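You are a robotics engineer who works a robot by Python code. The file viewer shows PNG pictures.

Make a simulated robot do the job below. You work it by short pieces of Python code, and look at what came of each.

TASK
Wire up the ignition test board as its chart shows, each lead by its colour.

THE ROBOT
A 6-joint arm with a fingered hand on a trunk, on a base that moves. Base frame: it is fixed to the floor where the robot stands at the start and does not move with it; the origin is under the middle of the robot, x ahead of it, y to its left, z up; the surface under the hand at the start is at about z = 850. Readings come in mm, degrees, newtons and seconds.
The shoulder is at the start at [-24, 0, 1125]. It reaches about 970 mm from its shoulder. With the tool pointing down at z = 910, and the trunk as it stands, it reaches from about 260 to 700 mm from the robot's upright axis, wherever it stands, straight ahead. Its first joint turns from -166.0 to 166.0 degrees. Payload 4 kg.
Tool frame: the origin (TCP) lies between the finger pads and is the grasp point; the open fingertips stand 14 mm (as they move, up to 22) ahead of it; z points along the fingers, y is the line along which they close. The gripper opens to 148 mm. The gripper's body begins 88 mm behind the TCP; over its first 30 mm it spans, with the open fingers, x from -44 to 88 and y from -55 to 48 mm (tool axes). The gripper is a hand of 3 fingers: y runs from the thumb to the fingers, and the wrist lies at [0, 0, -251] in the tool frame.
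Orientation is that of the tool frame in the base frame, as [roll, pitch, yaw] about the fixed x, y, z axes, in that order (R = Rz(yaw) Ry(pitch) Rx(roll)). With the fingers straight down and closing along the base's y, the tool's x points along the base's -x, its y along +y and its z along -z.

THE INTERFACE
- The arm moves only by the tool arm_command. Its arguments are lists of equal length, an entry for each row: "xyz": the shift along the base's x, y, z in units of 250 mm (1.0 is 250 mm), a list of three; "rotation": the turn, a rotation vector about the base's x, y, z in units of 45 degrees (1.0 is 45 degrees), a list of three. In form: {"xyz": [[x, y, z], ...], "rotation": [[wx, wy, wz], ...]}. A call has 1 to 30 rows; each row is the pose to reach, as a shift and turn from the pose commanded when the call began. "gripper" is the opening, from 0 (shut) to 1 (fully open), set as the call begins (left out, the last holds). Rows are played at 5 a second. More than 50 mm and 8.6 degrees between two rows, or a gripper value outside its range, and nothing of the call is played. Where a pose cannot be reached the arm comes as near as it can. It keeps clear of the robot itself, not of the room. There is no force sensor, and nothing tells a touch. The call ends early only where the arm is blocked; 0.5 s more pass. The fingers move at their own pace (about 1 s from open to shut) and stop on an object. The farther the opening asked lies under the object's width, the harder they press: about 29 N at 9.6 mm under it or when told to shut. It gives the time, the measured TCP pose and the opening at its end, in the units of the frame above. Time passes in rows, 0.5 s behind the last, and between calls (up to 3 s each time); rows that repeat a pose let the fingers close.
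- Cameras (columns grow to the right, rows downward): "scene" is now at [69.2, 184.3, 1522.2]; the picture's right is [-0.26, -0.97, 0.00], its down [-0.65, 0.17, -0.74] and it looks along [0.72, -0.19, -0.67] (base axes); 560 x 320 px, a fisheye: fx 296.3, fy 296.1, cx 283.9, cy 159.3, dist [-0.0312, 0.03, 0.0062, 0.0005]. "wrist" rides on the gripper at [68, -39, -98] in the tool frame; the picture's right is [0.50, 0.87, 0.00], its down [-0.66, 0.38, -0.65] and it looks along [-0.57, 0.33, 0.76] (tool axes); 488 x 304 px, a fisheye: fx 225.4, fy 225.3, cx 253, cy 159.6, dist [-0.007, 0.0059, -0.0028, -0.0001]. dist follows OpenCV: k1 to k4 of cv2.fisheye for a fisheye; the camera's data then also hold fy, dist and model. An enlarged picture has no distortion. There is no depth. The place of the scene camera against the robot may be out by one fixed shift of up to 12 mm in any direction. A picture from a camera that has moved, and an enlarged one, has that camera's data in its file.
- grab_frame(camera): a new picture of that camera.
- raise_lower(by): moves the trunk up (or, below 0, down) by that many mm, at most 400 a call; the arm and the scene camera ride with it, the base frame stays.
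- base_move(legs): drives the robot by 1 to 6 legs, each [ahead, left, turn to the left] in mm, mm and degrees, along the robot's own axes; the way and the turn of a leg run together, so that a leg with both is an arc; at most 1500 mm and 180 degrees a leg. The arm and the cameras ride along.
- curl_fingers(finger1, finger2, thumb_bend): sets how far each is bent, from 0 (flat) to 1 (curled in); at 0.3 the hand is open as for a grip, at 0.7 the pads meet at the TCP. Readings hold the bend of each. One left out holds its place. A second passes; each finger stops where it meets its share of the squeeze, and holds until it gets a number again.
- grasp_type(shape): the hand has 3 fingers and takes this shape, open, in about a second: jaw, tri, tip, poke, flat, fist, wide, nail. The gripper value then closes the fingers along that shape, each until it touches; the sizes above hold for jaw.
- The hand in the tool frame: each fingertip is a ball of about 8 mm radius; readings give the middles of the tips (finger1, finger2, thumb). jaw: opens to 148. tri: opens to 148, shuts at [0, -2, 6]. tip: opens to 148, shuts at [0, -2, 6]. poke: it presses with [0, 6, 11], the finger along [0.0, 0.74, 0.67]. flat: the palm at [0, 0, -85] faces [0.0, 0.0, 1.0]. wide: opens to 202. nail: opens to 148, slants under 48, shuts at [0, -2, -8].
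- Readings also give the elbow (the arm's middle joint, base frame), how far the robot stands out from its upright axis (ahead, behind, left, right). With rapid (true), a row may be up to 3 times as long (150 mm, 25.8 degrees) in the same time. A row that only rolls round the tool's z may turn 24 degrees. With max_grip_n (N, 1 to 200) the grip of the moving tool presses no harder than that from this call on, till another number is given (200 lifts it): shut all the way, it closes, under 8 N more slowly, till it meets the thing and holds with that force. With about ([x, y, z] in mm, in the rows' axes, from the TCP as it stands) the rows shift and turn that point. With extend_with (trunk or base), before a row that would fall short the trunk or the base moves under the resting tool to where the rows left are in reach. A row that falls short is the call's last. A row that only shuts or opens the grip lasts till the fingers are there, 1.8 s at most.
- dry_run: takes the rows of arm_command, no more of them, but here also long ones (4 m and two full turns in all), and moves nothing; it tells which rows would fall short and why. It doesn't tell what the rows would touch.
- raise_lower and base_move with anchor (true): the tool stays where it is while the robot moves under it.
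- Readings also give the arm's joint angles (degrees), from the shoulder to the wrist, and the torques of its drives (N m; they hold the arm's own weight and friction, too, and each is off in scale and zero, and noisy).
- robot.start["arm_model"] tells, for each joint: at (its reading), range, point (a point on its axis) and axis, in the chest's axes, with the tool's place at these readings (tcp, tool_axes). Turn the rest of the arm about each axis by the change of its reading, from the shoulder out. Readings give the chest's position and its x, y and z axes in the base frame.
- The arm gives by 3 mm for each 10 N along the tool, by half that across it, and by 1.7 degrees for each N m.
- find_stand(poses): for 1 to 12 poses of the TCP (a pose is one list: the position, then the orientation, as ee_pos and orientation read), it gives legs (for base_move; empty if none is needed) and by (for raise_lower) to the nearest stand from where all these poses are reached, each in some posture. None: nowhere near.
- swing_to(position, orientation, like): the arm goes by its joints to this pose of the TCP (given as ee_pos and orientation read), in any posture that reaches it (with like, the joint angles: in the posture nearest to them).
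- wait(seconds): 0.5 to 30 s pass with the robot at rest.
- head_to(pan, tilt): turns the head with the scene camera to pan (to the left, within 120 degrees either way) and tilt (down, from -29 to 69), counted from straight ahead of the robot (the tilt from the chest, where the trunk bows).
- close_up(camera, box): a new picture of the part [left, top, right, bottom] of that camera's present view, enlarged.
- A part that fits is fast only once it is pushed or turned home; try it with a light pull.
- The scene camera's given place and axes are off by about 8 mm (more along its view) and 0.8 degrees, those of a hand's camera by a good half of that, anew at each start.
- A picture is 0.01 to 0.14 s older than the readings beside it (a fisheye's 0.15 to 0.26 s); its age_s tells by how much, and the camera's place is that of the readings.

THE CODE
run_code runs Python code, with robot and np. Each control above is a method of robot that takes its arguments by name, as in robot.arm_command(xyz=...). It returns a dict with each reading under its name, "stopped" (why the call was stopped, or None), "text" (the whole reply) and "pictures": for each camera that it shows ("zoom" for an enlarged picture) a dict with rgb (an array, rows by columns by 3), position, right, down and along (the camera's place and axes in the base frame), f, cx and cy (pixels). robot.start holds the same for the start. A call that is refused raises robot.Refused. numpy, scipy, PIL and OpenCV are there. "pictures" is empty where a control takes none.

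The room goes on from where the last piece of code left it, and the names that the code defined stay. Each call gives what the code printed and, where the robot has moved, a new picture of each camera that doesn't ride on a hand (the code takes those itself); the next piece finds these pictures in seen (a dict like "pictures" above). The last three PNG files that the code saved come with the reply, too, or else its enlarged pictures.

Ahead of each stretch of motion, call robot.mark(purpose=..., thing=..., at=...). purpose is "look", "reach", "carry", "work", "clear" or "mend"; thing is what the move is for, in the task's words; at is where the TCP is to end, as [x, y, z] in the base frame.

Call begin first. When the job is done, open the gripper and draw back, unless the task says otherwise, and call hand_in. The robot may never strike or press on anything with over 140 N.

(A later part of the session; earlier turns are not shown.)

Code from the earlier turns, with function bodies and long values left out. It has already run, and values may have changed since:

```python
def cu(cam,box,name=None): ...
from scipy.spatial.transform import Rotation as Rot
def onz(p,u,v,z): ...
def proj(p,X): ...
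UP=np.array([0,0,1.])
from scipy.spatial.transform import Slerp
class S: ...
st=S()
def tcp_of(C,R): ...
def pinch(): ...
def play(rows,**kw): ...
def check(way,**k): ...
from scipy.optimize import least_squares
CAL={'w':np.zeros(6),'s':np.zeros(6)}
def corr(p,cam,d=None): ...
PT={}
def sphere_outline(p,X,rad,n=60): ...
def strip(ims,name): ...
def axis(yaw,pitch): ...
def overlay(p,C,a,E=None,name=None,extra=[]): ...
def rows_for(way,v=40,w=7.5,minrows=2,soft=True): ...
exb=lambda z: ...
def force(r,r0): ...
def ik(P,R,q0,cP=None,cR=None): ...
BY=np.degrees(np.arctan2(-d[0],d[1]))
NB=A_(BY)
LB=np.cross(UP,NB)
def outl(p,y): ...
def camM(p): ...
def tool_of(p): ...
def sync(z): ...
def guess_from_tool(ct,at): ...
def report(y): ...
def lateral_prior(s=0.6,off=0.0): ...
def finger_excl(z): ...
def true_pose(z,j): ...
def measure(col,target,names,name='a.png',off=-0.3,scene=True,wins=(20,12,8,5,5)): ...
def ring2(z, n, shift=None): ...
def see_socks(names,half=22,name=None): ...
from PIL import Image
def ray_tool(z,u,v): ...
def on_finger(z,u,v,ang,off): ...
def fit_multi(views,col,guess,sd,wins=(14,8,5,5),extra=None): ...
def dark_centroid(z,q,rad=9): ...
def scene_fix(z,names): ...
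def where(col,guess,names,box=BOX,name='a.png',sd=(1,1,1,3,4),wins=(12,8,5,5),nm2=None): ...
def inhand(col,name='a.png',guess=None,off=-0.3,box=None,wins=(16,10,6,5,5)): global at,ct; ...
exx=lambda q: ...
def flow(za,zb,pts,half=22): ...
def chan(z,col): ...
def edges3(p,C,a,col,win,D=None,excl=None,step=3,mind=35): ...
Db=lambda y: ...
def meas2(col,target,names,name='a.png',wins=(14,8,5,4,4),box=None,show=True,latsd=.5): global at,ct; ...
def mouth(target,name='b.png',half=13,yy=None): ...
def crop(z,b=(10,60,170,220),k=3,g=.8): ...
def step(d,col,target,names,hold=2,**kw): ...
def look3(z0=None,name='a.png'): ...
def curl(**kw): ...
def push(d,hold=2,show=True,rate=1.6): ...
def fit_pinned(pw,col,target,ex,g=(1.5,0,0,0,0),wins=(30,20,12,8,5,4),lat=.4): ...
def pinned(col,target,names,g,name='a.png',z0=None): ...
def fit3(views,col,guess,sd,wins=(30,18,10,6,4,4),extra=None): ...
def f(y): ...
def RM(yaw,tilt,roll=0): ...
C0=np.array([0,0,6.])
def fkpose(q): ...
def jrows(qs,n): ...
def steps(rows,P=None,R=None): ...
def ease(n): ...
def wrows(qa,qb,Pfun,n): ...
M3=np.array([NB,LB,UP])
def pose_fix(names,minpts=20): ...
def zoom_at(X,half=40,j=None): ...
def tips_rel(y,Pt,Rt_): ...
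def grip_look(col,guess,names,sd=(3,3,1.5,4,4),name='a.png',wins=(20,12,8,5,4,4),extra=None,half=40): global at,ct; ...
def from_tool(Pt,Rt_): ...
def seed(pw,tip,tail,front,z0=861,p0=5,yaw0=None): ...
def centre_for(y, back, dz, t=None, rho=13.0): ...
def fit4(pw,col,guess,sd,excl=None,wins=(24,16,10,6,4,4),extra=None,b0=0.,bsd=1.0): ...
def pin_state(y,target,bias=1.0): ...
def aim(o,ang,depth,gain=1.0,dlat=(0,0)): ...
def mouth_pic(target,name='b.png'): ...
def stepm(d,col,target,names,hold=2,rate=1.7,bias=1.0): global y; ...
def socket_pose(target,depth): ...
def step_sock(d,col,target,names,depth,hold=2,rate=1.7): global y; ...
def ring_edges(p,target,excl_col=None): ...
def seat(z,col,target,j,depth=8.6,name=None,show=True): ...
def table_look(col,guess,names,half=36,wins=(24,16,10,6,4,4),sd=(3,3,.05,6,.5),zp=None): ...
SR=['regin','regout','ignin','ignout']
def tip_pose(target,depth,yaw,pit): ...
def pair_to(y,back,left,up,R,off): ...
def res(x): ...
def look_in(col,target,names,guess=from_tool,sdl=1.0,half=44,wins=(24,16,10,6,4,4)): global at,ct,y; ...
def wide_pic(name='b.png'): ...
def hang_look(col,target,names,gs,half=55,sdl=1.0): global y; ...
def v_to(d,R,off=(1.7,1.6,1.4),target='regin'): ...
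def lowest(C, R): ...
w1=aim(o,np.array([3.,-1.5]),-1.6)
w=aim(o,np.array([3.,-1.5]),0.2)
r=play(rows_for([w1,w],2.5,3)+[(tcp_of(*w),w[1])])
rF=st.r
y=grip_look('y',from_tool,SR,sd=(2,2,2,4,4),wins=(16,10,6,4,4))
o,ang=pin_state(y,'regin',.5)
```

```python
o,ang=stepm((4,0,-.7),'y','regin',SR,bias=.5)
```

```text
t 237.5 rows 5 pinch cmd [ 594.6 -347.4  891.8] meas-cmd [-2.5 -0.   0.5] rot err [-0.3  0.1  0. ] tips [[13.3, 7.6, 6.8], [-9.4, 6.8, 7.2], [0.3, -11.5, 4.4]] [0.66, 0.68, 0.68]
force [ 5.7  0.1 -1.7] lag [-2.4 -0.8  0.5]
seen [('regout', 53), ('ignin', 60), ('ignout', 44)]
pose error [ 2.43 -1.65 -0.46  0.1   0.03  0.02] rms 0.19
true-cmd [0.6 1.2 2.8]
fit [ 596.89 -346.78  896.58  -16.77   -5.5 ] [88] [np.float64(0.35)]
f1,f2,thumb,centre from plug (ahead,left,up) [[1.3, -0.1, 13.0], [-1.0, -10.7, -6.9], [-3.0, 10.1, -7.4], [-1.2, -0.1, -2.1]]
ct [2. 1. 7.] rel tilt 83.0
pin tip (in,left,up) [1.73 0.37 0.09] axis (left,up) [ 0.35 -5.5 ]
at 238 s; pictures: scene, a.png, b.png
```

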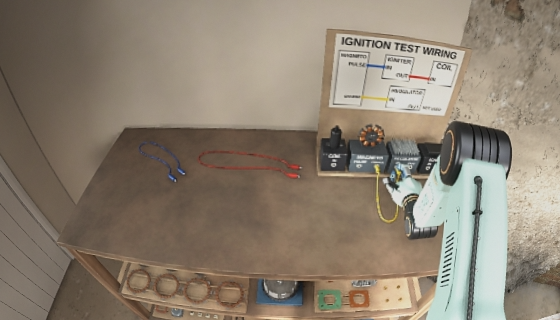

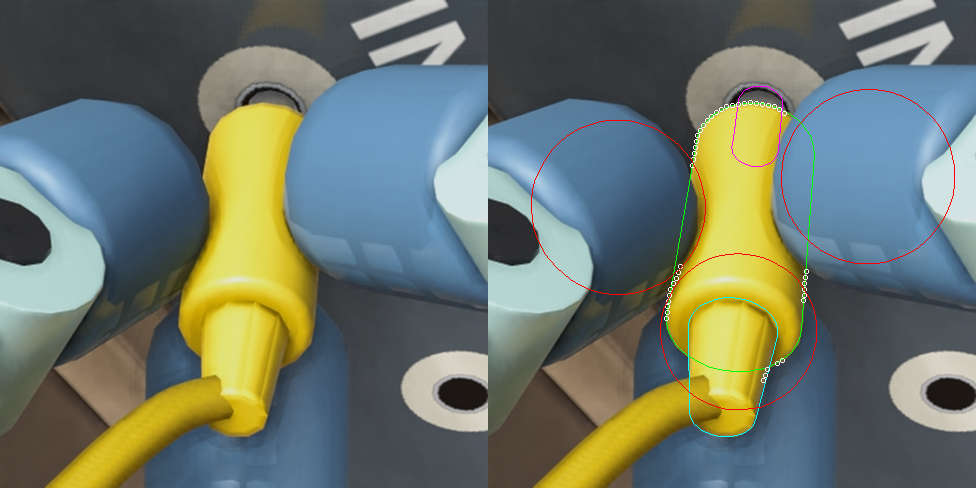

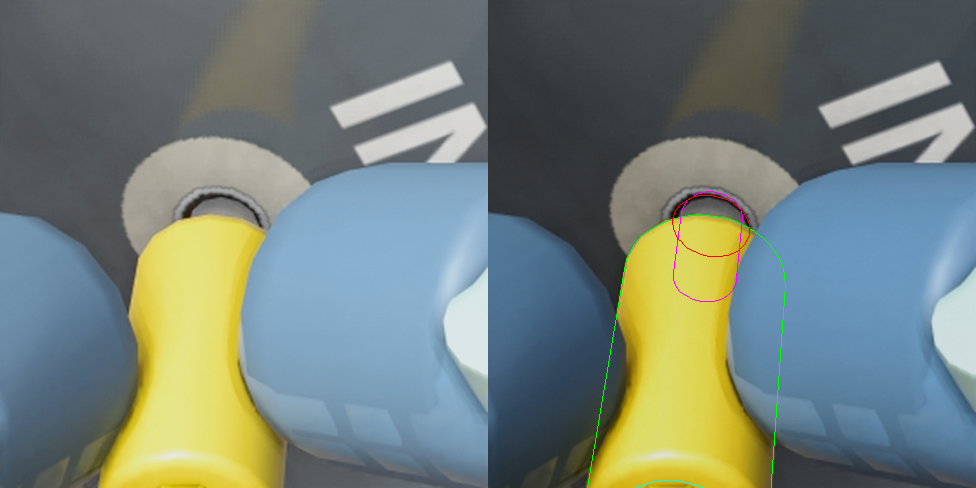

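```python
curl(finger1=.69,finger2=.692,thumb_bend=.692)
y=grip_look('y',from_tool,SR,sd=(2,2,2,4,4),wins=(24,16,10,6,4,4)); o,ang=pin_state(y,'regin',.5); mouth_pic('regin')
```

```text
238.8 [[13.7, 6.5, 6.5], [-9.0, 5.8, 7.4], [0.1, -12.0, 6.2]] [0.66, 0.68, 0.68] force [ 2.6  0.9 -2. ]
seen [('regout', 60), ('ignin', 60), ('ignout', 37)]
pose error [ 1.78 -1.62 -0.09  0.07  0.03  0.03] rms 0.17
true-cmd [2.  0.9 2.3]
fit [ 597.78 -346.16  897.11  -18.29   -6.4 ] [76] [np.float64(0.33)]
f1,f2,thumb,centre from plug (ahead,left,up) [[1.7, 0.1, 11.9], [0.4, -10.8, -8.0], [-0.5, 9.2, -9.0], [-0.3, -1.2, -3.0]]
ct [3.3 0.5 6. ] rel tilt 84.3
pin tip (in,left,up) [2.36 0.66 0.28] axis (left,up) [-1.17 -6.4 ]
at 239 s; pictures: scene, a.png, b.png
```

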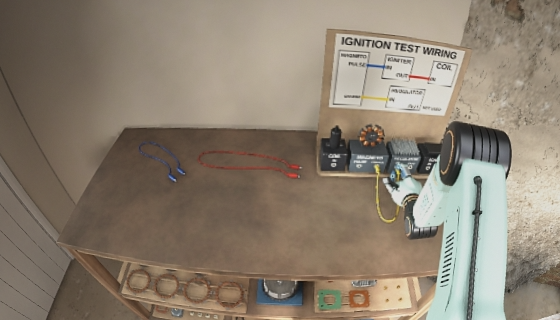

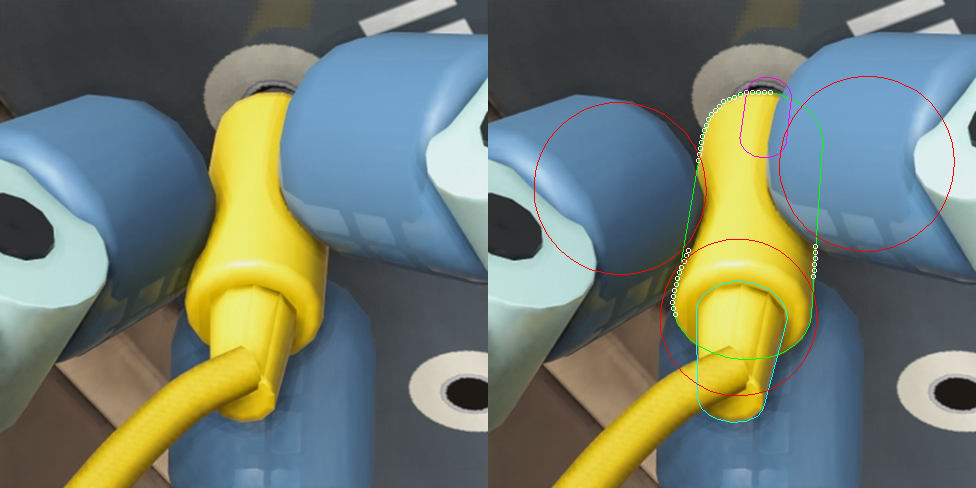

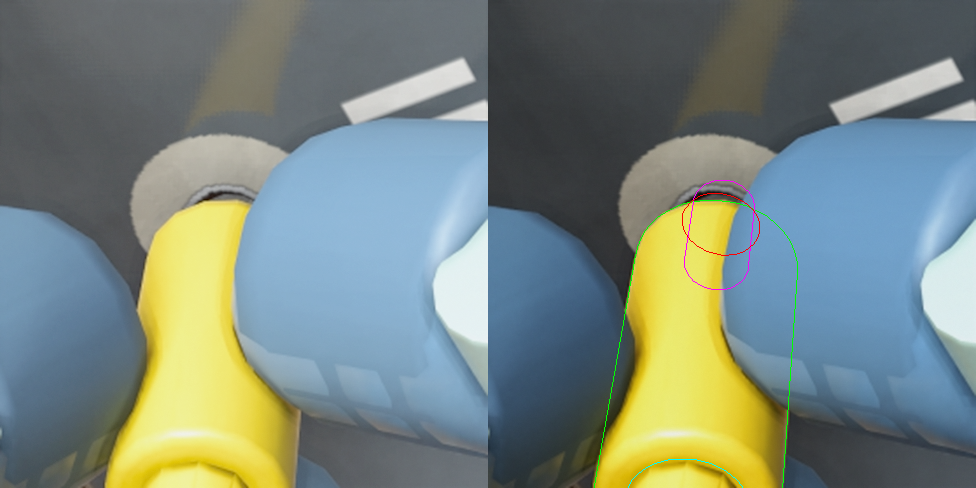

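```python
o,ang=stepm((5,-.2,-1.3),'y','regin',SR,bias=.5)
```

```text
t 240.8 rows 6 pinch cmd [ 599.3 -349.1  890.5] meas-cmd [ 0.1 -0.3  0.2] rot err [-0.3  0.1  0. ] tips [[12.4, 3.3, 6.6], [-9.4, 0.2, 5.0], [0.3, -10.9, 6.3]] [0.67, 0.7, 0.7]
force [ 0.1 -0.4 -0.2] lag [ 0.2 -0.2  0.2]
seen [('ignin', 42)]
pose error [ 2.74 -1.81  0.04  0.12  0.1  -0.07] rms 0.19
true-cmd [2.1 0.8 1.7]
Traceback (most recent call last):
  File "code160", line 8, in stepm
    y=grip_look(col,from_tool,names,sd=(2,2,2,4,3),wins=(20,12,8,5,4,4)); o,ang=pin_state(y,target,bias); mouth_pic(target); return o,ang
  File "code138", line 9, in grip_look
    y,Es=fit3([(pw,exb(z) if col!='b' else None,.5,1)],col,g,sd,wins=wins,extra=extra); tips_rel(y,Pt,Rt_)
         ~~~~^^^^^^^^^^^^^^^^^^^^^^^^^^^^^^^^^^^^^^^^^^^^^^^^^^^^^^^^^^^^^^^^^^^^^^^^^
  File "code132", line 5, in fit3
    s=least_squares(lambda y:np.r_[np.concatenate([sd2(p,y[:3],axis(*y[3:]),E)*w for (p,ex,w,k),E in zip(views,Es) if sum(len(e) for e in E.values())]),(y-x0)/sd,extra(y) if extra else []],y,loss='soft_l1',f_scale=.3); y=s.x
  File "code132", line 5, in <lambda>
    s=least_squares(lambda y:np.r_[np.concatenate([sd2(p,y[:3],axis(*y[3:]),E)*w for (p,ex,w,k),E in zip(views,Es) if sum(len(e) for e in E.values())]),(y-x0)/sd,extra(y) if extra else []],y,loss='soft_l1',f_scale=.3); y=s.x
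                                   ~~~~~~~~~~~~~~^^^^^^^^^^^^^^^^^^^^^^^^^^^^^^^^^^^^^^^^^^^^^^^^^^^^^^^^^^^^^^^^^^^^^^^^^^^^^^^^^^^^^^^^^^^^^^^^^^^^^^
ValueError: need at least one array to concatenate
at 242 s; pictures: scene, 1269_zoom.png, 1270_zoom.png, 1272_zoom.png
```

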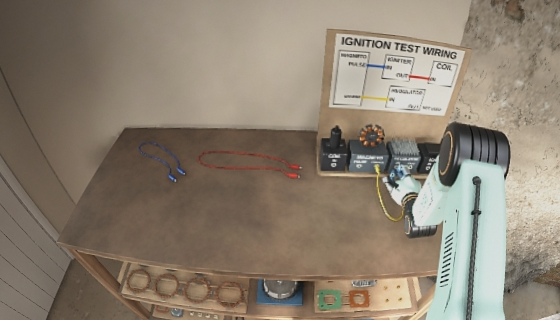

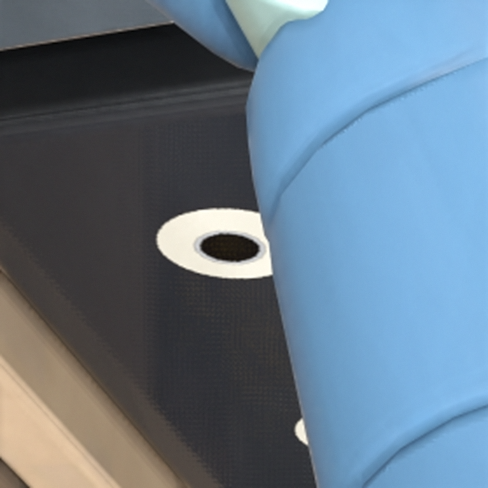

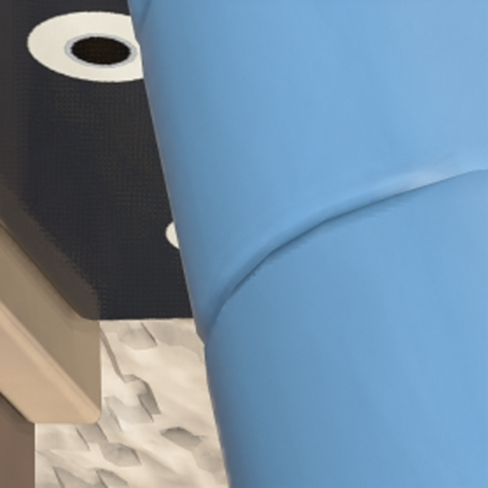

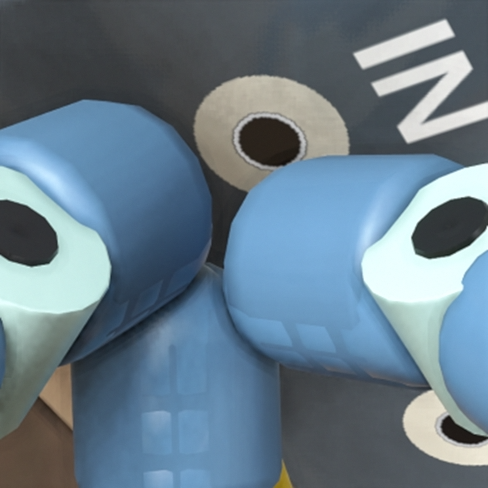

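```python
wide_pic('b.png'); zs=cu('scene',[365,150,435,230],'c.png'); z=zoom_at(PT['regin']-NB*30-UP*25-LB*25,110); Image.fromarray(z['rgb']).save('a.png')
```

```text
at 242 s; pictures: b.png, c.png, a.png
```

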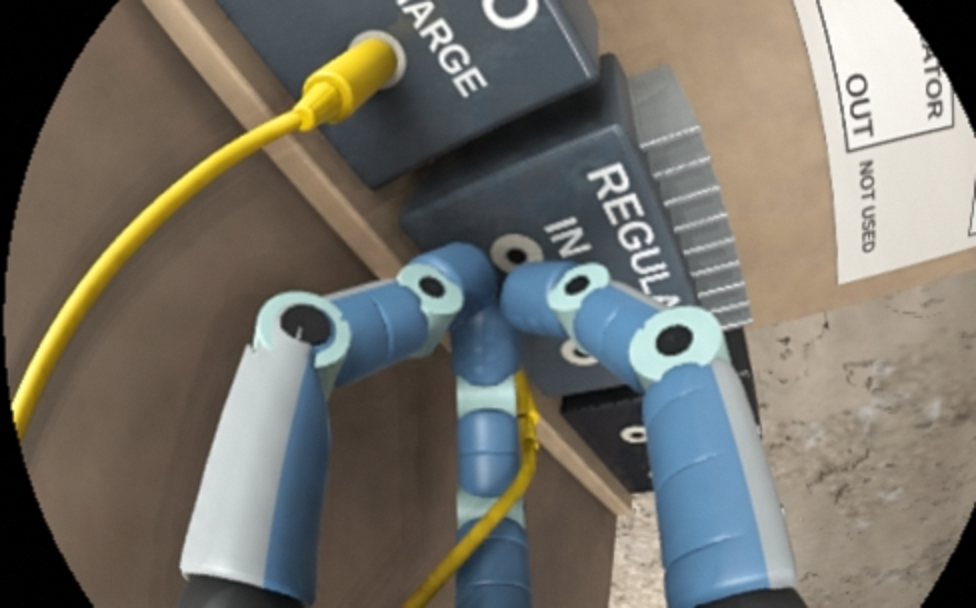

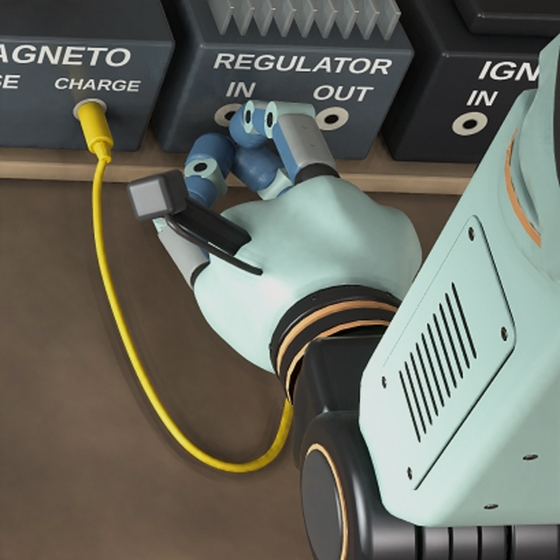

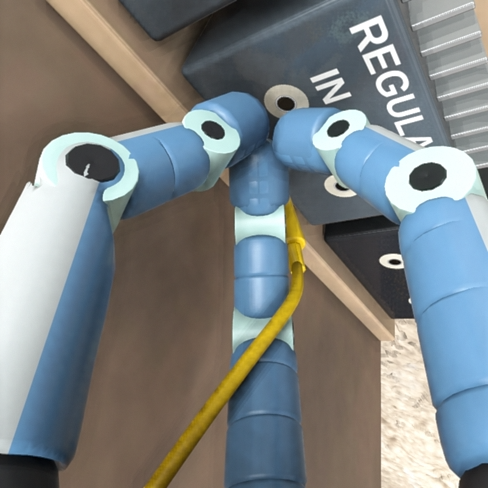

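```python
R=RM(BY,58); c=pinch()-NB*9+LB*8; c[2]=882.5
robot.mark(purpose='mend',thing='yellow lead plug (lay it down after it slipped)',at=list(map(float,tcp_of(c,R))))
r=play(rows_for([(c,R)],7,5)); rF=st.r
curl(finger1=.58,finger2=.5,thumb_bend=.6)
wide_pic('b.png'); z=zoom_at(PT['regin']-NB*30-UP*25-LB*20,80); Image.fromarray(z['rgb']).save('a.png')
```

```text
t 243.2 rows 7 pinch cmd [ 593.  -338.8  882.5] meas-cmd [ 1.7 -0.6 -0.4] rot err [-0.3 -0.1  0.1] tips [[8.1, 4.2, 5.9], [-9.4, 0.2, 5.0], [0.3, -10.9, 6.3]] [0.69, 0.71, 0.69]
244.6 [[27.9, 16.0, 6.9], [-38.2, 21.7, 5.6], [0.2, -26.1, 5.5]] [0.57, 0.51, 0.6] force [-0.4  0.1  0.1]
at 245 s; pictures: scene, b.png, a.png
```

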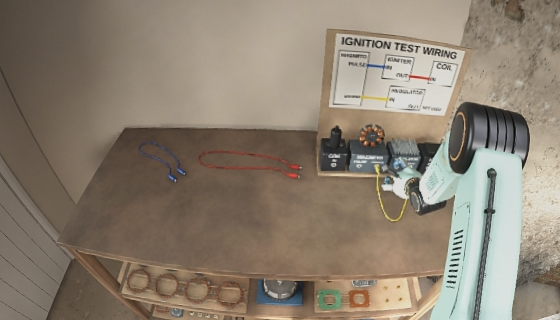

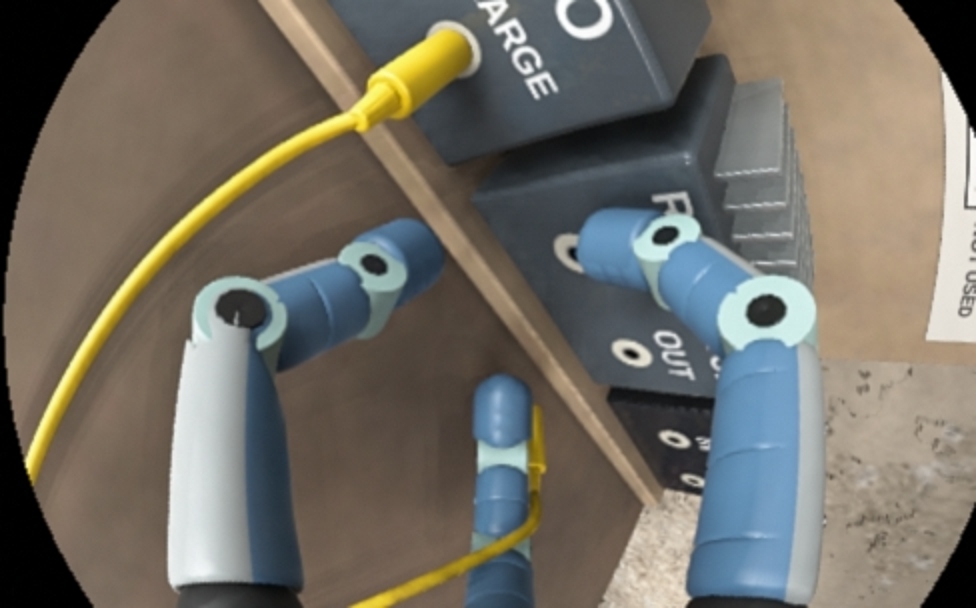

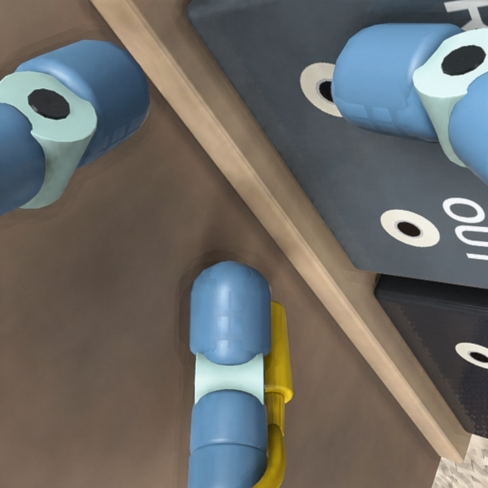

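```python
R=RM(BY,50); c=pinch()-NB*48-LB*22+UP*3; check([(c,R)],v=20,w=5); print(ik(tcp_of(c,R),R,st.r['joint angles']))
robot.mark(purpose='mend',thing='yellow lead (free it from the finger)',at=list(map(float,tcp_of(c,R))))
r=play(rows_for([(c,R)],18,5)+[(tcp_of(c,R),R)]); print(r['joint angles'])
wide_pic('b.png'); zs=cu('scene',[365,150,445,240],'c.png')
```

```text
every row is in reach
(array([ 36.8,  41.3,   0. , 109. , -36.4, -30.9,  83.1]), 0.0)
t 246.4 rows 7 pinch cmd [ 540.7 -345.7  885.5] meas-cmd [-1.2  0.4 -0.2] rot err [-0.3 -0.3  0.3] tips [[27.9, 16.0, 6.9], [-39.2, 22.2, 6.0], [0.2, -26.1, 5.5]] [0.57, 0.5, 0.6]
[37.0, 41.3, 0.0, 109.2, -36.4, -31.5, 82.6]
at 247 s; pictures: scene, b.png, c.png
```

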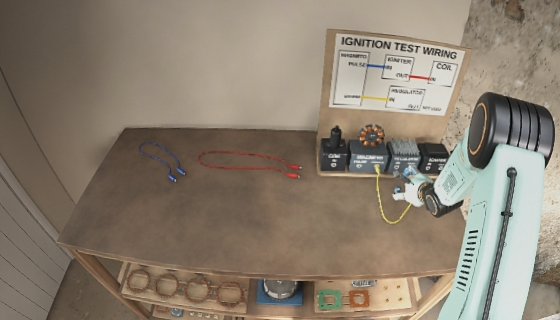

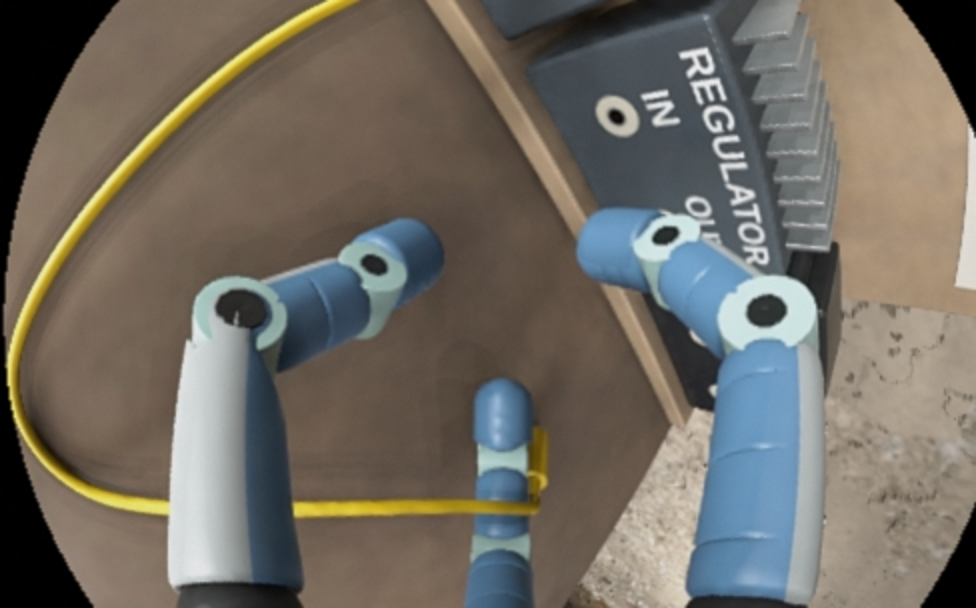

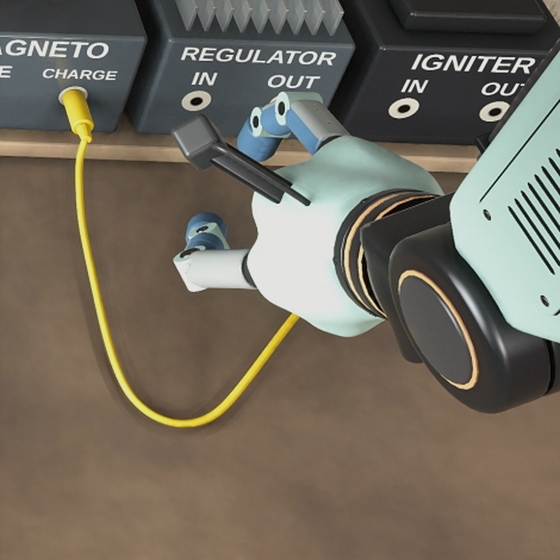

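```python
c0=pinch()
for yaw in (BY-15,BY,BY+15,BY+30):
    q=np.array(st.r['joint angles']); out=[]
    for s in np.linspace(0,1,7):
        R=RM(BY+(yaw-BY)*s,50-28*s); c=c0+LB*25*s
        q,e=ik(tcp_of(c,R),R,q); out.append(q[4:].round().astype(int).tolist())
    print(round(yaw),out)
```

```text
-32 [[-36, -31, 83], [-38, -23, 88], [-44, -15, 97], [-65, -8, 122], [-130, -7, 190], [-165, -13, 227], [-174, -20, 239]]
-17 [[-36, -31, 83], [-44, -24, 91], [-57, -18, 105], [-81, -13, 129], [-115, -13, 164], [-142, -17, 191], [-156, -23, 206]]
-2 [[-36, -31, 83], [-49, -25, 94], [-67, -21, 110], [-91, -19, 131], [-115, -20, 154], [-133, -24, 171], [-147, -29, 182]]
13 [[-36, -31, 83], [-54, -26, 96], [-76, -24, 114], [-99, -24, 132], [-118, -27, 147], [-133, -32, 158], [-144, -37, 165]]
at 247 s; pictures: none, as the robot has not moved
```

```python
for ro in (25,-25):
    R=RM(BY,41); R=R@Rot.from_rotvec([0,0,ro],degrees=True).as_matrix(); print(ro,M3@(R@(np.array([-71,41,6])-C0)))
ro=25 if (RM(BY,41)@Rot.from_rotvec([0,0,25],degrees=True).as_matrix()@np.array([-71,41,0]))[2]<-35 else -25
R=RM(BY,41)@Rot.from_rotvec([0,0,ro],degrees=True).as_matrix()
c=PT['regin']-NB*62+LB*20; c[2]=863-(R@(np.array([-71,41,6])-C0))[2]; print(c,ik(tcp_of(c,R),R,st.r['joint angles']))
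robot.mark(purpose='mend',thing='yellow lead (free it from the finger)',at=list(map(float,tcp_of(c,R))))
r=play(rows_for([(c,R)],14,6)); rF=st.r
curl(finger2=.3)
wide_pic('b.png'); zs=cu('scene',[365,150,445,240],'c.png')
```

```text
25 [-50.7 -47.  -44.1]
-25 [ -5.4 -81.7  -4.7]
[ 562.6 -315.8  907.1] (array([ 32. ,  37. ,   0. , 104.1, -57.7, -15. , 133.4]), 0.0)
t 248.3 rows 8 pinch cmd [ 562.6 -315.8  907.1] meas-cmd [ 0.5  0.6 -1.2] rot err [0. 0. 0.] tips [[27.9, 16.0, 6.9], [-39.0, 22.9, 6.0], [0.2, -26.1, 5.5]] [0.57, 0.5, 0.6]
249.7 [[27.9, 16.0, 6.9], [-67.2, 38.6, 7.4], [0.2, -26.1, 5.5]] [0.57, 0.33, 0.6] force [ 1.  -0.3 -0.8]
at 251 s; pictures: scene, b.png, c.png
```

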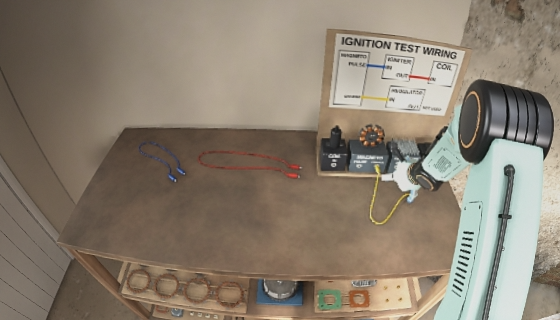

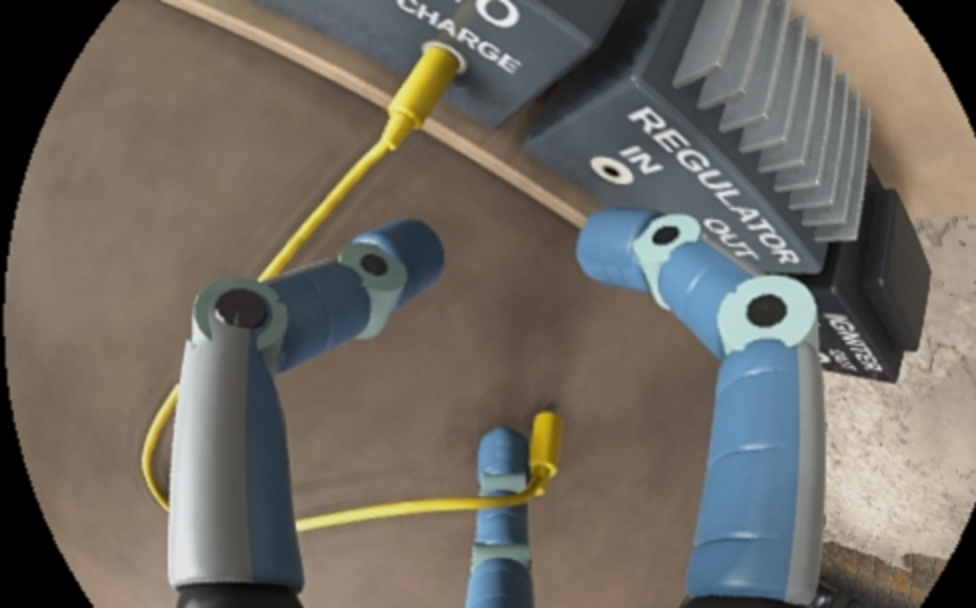

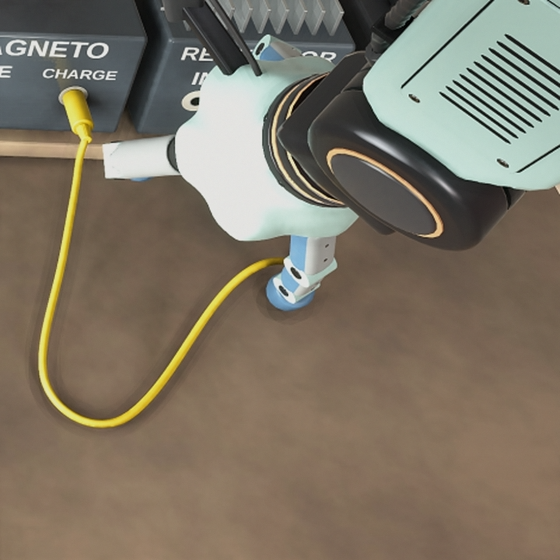

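```python
c=pinch()-NB*22+UP*26; R=st.R
r=play(rows_for([(pinch()-NB*14+UP*8,R),(c,R)],12,6)+[(tcp_of(c,R),R)]); print(r['joint angles'])
wide_pic('b.png'); zs=cu('scene',[365,150,445,240],'c.png')
```

```text
t 252.9 rows 7 pinch cmd [ 541.6 -309.3  933.1] meas-cmd [ 0.3 -0.2  0.4] rot err [0.  0.  0.1] tips [[27.9, 16.0, 6.9], [-70.8, 41.8, 6.3], [0.2, -26.1, 5.5]] [0.57, 0.3, 0.6]
[33.0, 32.0, 0.0, 108.7, -60.9, -15.4, 135.7]
at 253 s; pictures: scene, b.png, c.png
```

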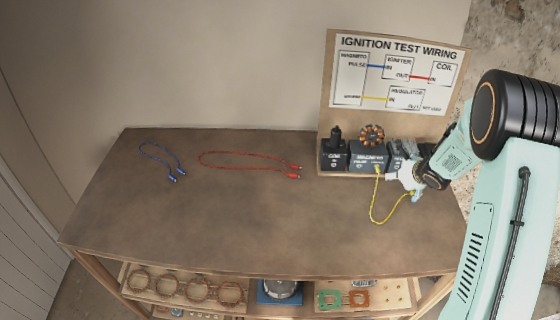

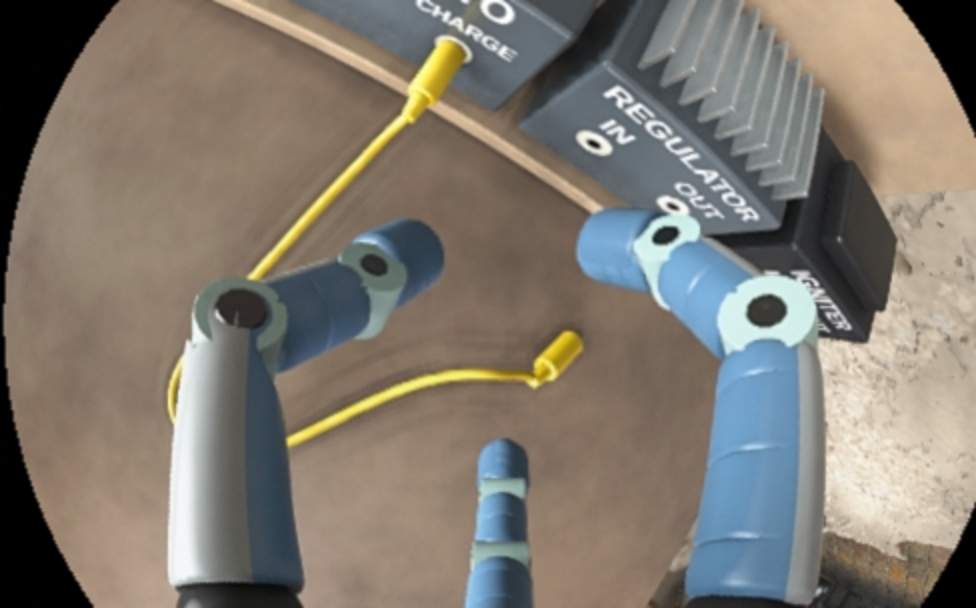

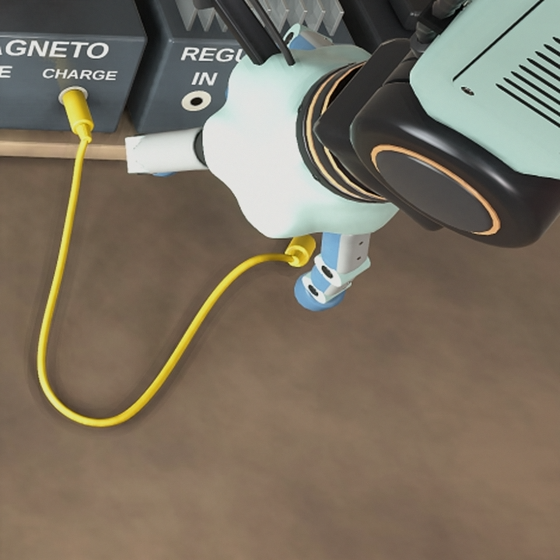

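```python
j=pose_fix(['charge','regin','regout','pulse'],15)
w0=robot.grab_frame(camera='wrist')['pictures']['wrist']; pw0=corr(w0,'w',CAL['w']+j)
X=onz(pw0,559/2,356/2,868); print(X)
z=zoom_at(X,38); pw=corr(z,'w',CAL['w']+j); Image.fromarray(z['rgb']).save('a.png')
sc=robot.grab_frame(camera='scene')['pictures']['scene']; u,v=proj(corr(sc,'s'),X)
zs=cu('scene',[int(u-16),int(v-16),int(u+16),int(v+16)],'b.png')
```

```text
seen [('regin', 60), ('regout', 53)]
pose error [ 0.53 -0.45 -0.75  0.01 -0.    0.1 ] rms 0.2
[ 522.7 -367.6  868. ]
at 253 s; pictures: a.png, b.png
```

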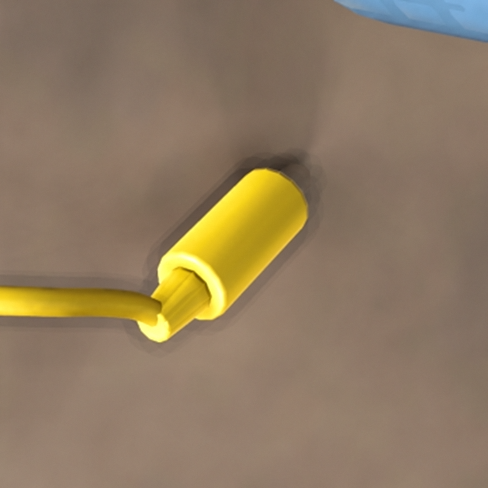

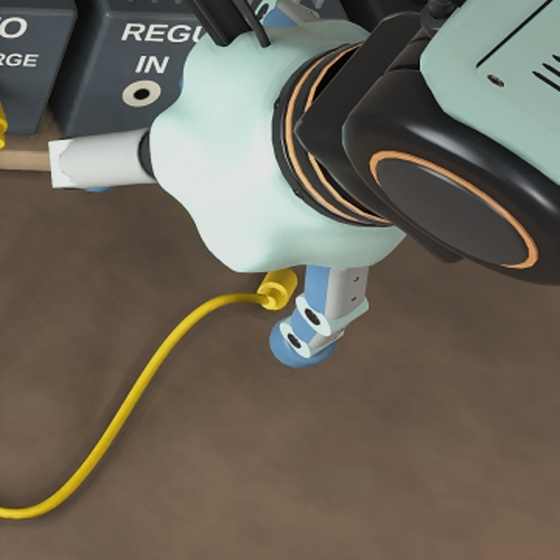

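```python
zs=cu('scene',[int(u-6),int(v-6),int(u+8),int(v+8)]); ps=corr(zs,'s')
zq=cu('scene',[365,150,445,240]); 
try:
    pq=scene_fix(zq,['regin']); d_=np.array([pq['cx']-corr(zq,'s')['cx'],pq['cy']-corr(zq,'s')['cy']])*ps['f']/pq['f']; ps=dict(ps); ps['cx']+=d_[0]; ps['cy']+=d_[1]
except Exception as e: print(e)
def f(y):
    a=axis(*y[3:]); C=y[:3]
    return np.r_[(proj(pw,C-23*a)-[153,327])/2,(proj(pw,C-13*a)-[190,286])/2,(proj(pw,C+13*a)-[277,200])/4,((C+19.2*a)[2]-854.4)/.5]
g=least_squares(f,np.r_[X,-45,-35]).x; print(g)
tipz=lambda y:[((y[:3]+19.2*axis(*y[3:]))[2]-854.4)/.4]
y1,Es=fit3([(pw,None,.5,1)],'y',g,(5,5,5,10,10),wins=(12,8,5,4),extra=tipz)
strip([overlay(pw,y1[:3],axis(*y1[3:]),np.vstack(list(Es[0].values())),None),overlay(ps,y1[:3],axis(*y1[3:]),None,None)],'a.png'); print(M3@(y1[:3]-PT['regin']))
```

```text
scene px/mm 1.6 socket residuals [[-0.2 -0.3]]
[ 522.7 -371.2  862.2  -50.9  -23.9]
fit [ 522.78 -369.22  865.36  -52.22  -26.04] [158] [np.float64(0.31)]
[-84.4 -42.8 -28.9]
at 253 s; pictures: a.png
```

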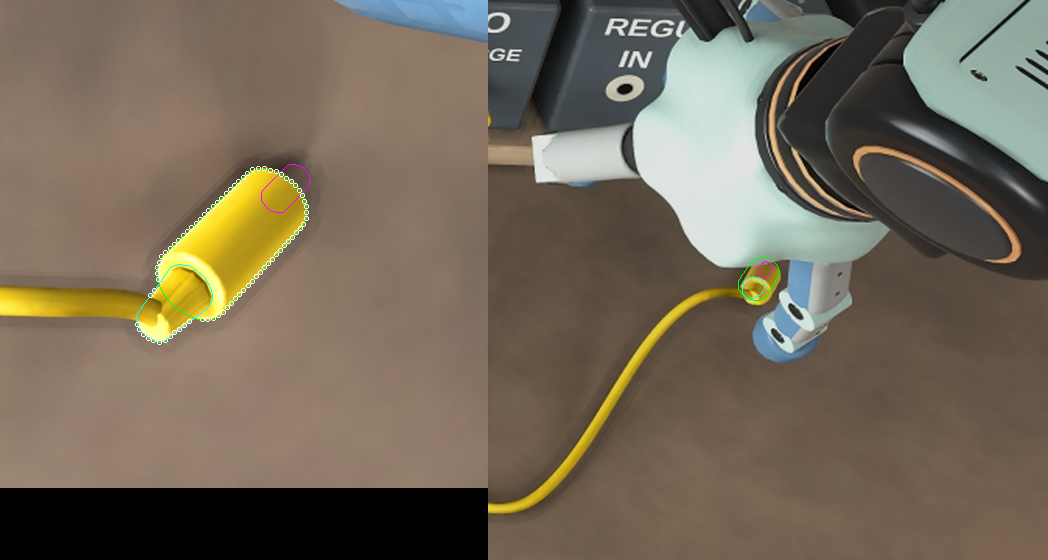

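```python
def frame_of(y):
    a=axis(*y[3:5]); l=np.cross(UP,a); l/=np.linalg.norm(l); return a,l,np.cross(a,l)
def cage_centre(y,back,dz,rel,rho=5.7):
    a,l,u=frame_of(y); t=np.radians(rel); return y[:3]+a*(-back+rho*np.cos(t))+u*(dz+rho*np.sin(t))
def joints_along(rows,q=None):
    q=np.array(st.r['joint angles']) if q is None else q; out=[]
    for P,R in rows:
        q,e=ik(P,R,q); out.append(q.round().astype(int).tolist()+[round(float(e),1)])
    return out
yB=y1.copy(); yB[2]-=.8
RB=RM(yB[3],68+yB[4]); tgt=cage_centre(yB,7.5,-2.5,68); a,l,u_=frame_of(yB); off=M3.T@np.array([1.8,1.2,1.5])
hov=tgt+u_*15-a*2-off
mid=(pinch()+hov)/2+UP*8
way=[(mid,Slerp([0,1],Rot.from_matrix([st.R,RM(yB[3],56)]))(.55).as_matrix()),(hov,RB)]
rows=rows_for(way,20,6); print(len(rows)); print(np.array(joints_along(rows)))
```

```text
9
[[ 32.  32.   0. 110. -50. -14. 125.   0.]
 [ 31.  32.   0. 111. -22. -14.  99.   0.]
 [ 29.  34.   0. 112.   2. -18.  76.   0.]
 [ 28.  35.   0. 112.  18. -21.  62.   0.]
 [ 28.  37.   0. 109.  32. -18.  49.   0.]
 [ 28.  38.   0. 106.  45. -17.  36.   0.]
 [ 28.  39.   0. 105.  53. -16.  29.   0.]
 [ 28.  40.   0. 104.  55. -16.  27.   0.]
 [ 28.  40.   0. 104.  55. -16.  27.   0.]]
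at 253 s; pictures: none, as the robot has not moved
```

```python
robot.mark(purpose='reach',thing='yellow lead plug',at=list(map(float,tcp_of(tgt,RB))))
rows=rows_for(way,16,4.5); r=play(rows+[rows[-1]],gripper=25/148); print(r['joint angles'])
def lean_look(col,guess,names,zsd=.4,wins=(24,16,10,6,4,4),half=40):
    j=pose_fix(names,15) if names else np.zeros(6); z=zoom_at(guess[:3],half); pw=corr(z,'w',CAL['w']+j); Pt,Rt_=true_pose(z,j); st.Pt,st.Rt,st.z,st.pw=Pt,Rt_,z,pw
    print('true-cmd',M3@(Pt-st.P),'meas-cmd',M3@(np.array(st.r['ee_pos'])-st.P))
    y,E=fit4(pw,col,guess,(3,3,zsd,6,4),exb(z),wins=wins); d=tips_rel(y,Pt,Rt_); print('pin ball z',(y[:3]+19.2*axis(*y[3:]))[2])
    strip([Image.fromarray(z['rgb']),overlay(pw,y[:3],axis(*y[3:]),np.vstack(list(E.values())),None,extra=[(sphere_outline(pw,Pt+Rt_@w_,8),'red') for w_ in np.array(st.r['fingertips'])])],'a.png'); return y,d
y,d=lean_look('y',yB,SR+['charge'],zsd=3); wide_pic()
```

```text
t 255.2 rows 11 pinch cmd [ 521.4 -370.8  882.3] meas-cmd [-0.5 -0.5 -0. ] rot err [-0.1 -0.2  0. ] tips [[16.7, 10.1, 6.3], [-17.4, 10.1, 6.5], [-0.2, -20.6, 5.7]] [0.64, 0.63, 0.63]
[28.0, 39.7, 0.0, 104.6, 53.4, -16.5, 28.7]
seen [('regout', 34), ('ignin', 60), ('ignout', 60)]
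pose error [ 1.63 -0.6  -0.09  0.17 -0.19  0.06] rms 0.23
true-cmd [0.9 0.3 0.7] meas-cmd [-0.3 -0.6 -0. ]
fit [ 522.68 -369.57  864.49  -52.15  -25.82    0.03] sd [0.35 0.83 1.45 0.89 1.13 0.72] 162 0.14
f1,f2,thumb,centre from plug (ahead,left,up) [[0.3, -1.3, 35.0], [-10.5, -18.3, 7.4], [-11.6, 16.8, 7.5], [-7.3, -0.9, 17.0]]
pin ball z 856.1231860693216
at 255 s; pictures: scene, a.png, b.png
```

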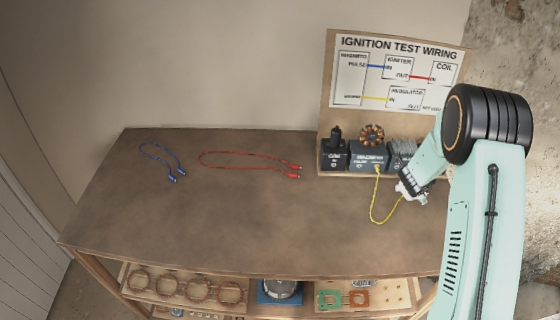

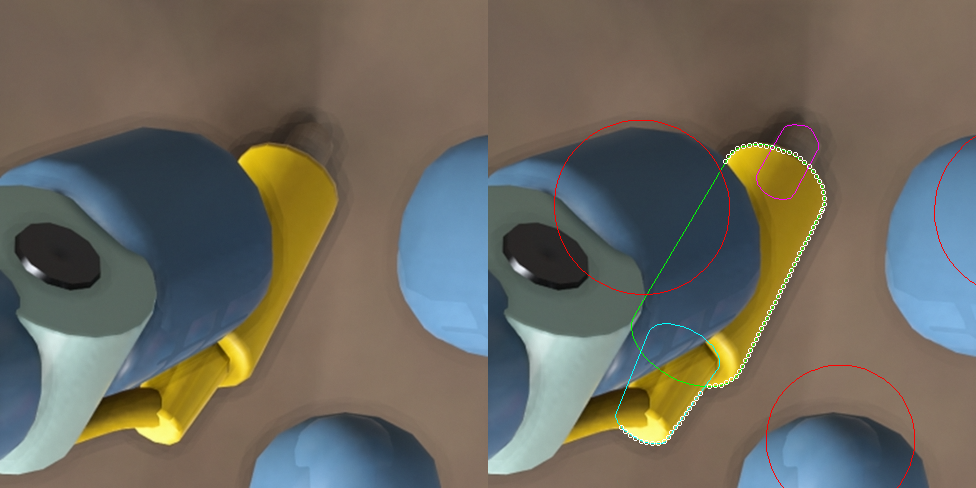

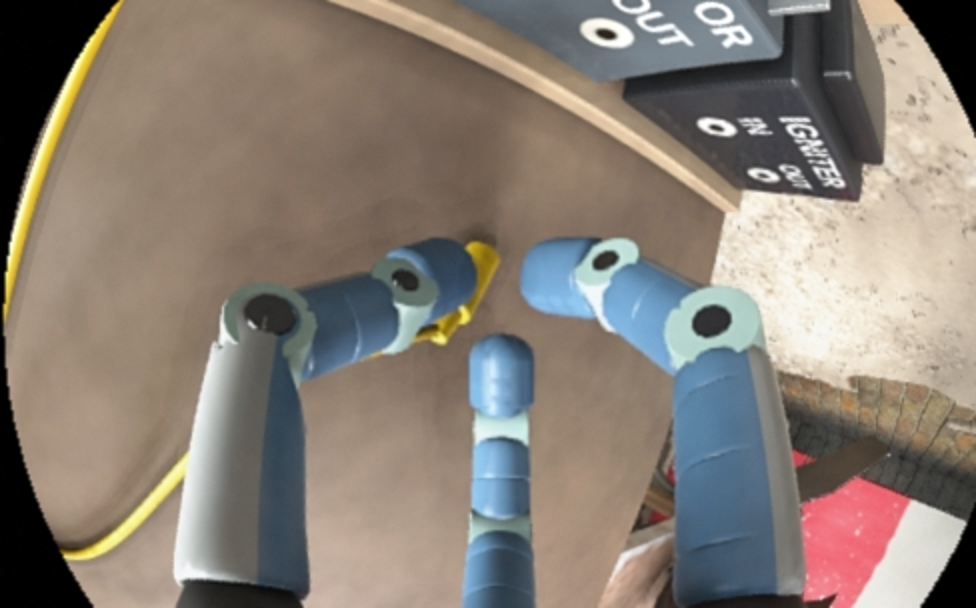

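```python
yB=y.copy(); rF=st.r
curl(finger1=.65,finger2=.635,thumb_bend=.635)
RB=RM(yB[3],68+yB[4]); tgt=cage_centre(yB,7.5,-2.5,68); cur=st.Pt+st.Rt@C0; c=pinch()+tgt-cur; print(M3@(c-pinch()))
r=play(rows_for([(c,RB)],5,4)+[(tcp_of(c,RB),RB)]); print(force(r,rF))
y,d=lean_look('y',yB,SR,zsd=.6)
```

```text
256.1 [[15.1, 9.2, 5.7], [-17.4, 10.1, 6.5], [0.5, -21.2, 5.7]] [0.65, 0.63, 0.63] force [ 1.3  0.1 -1.5]
[ -3.1   3.3 -13.6]
t 257.6 rows 7 pinch cmd [ 519.4 -366.7  868.6] meas-cmd [1.3 0.3 0.7] rot err [ 0.  -0.1 -0. ] tips [[15.1, 9.2, 5.7], [-17.4, 10.1, 6.5], [0.5, -21.2, 5.7]] [0.65, 0.63, 0.63]
[ 1.5 -0.5 -1.8]
seen [('regout', 33), ('ignin', 60), ('ignout', 60)]
pose error [ 0.36 -0.93  0.33  0.04 -0.03  0.1 ] rms 0.26
true-cmd [ 1.6 -0.2  0.8] meas-cmd [1.2 0.7 0.7]
fit [ 523.84 -369.97  864.46  -53.02  -26.05    0.01] sd [0.14 0.37 0.55 0.42 0.46 0.38] 202 0.29
f1,f2,thumb,centre from plug (ahead,left,up) [[0.6, -1.0, 19.3], [-8.5, -18.3, -6.7], [-10.0, 17.7, -6.6], [-5.6, -0.8, 2.8]]
pin ball z 856.032071084067
at 258 s; pictures: scene, a.png
```

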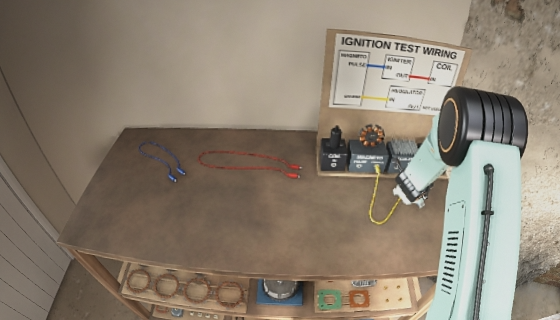

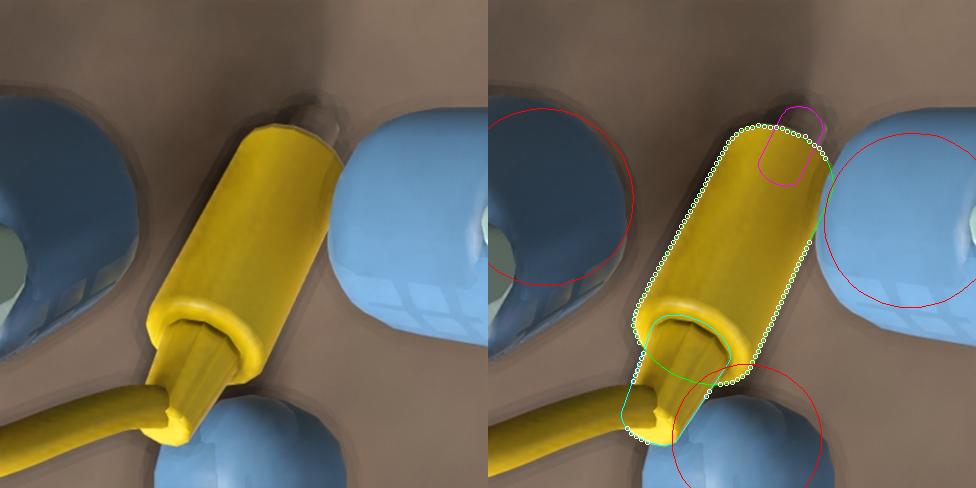

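```python
curl(finger1=.67,finger2=.683,thumb_bend=.683)
y=grip_look('y',y,SR,sd=(2,2,1.5,6,5),wins=(24,16,12,8,5,4,4))
```

```text
258.9 [[12.5, 6.7, 6.3], [-10.1, 6.9, 6.5], [-0.4, -13.1, 5.8]] [0.67, 0.68, 0.68] force [ 0.   0.4 -0. ]
seen [('regout', 25), ('ignin', 60), ('ignout', 60)]
pose error [ 0.34 -0.83  0.43  0.02 -0.02  0.08] rms 0.25
true-cmd [ 1.5 -0.3  0.7]
fit [ 524.74 -371.64  865.13  -49.68  -25.94] [105] [np.float64(0.22)]
f1,f2,thumb,centre from plug (ahead,left,up) [[-1.5, -0.2, 14.3], [-8.9, -11.1, -4.0], [-9.4, 11.2, -4.8], [-7.0, -0.2, 1.3]]
ct [ 1.4  0.3 13. ] rel tilt 68.1
at 259 s; pictures: scene, a.png
```

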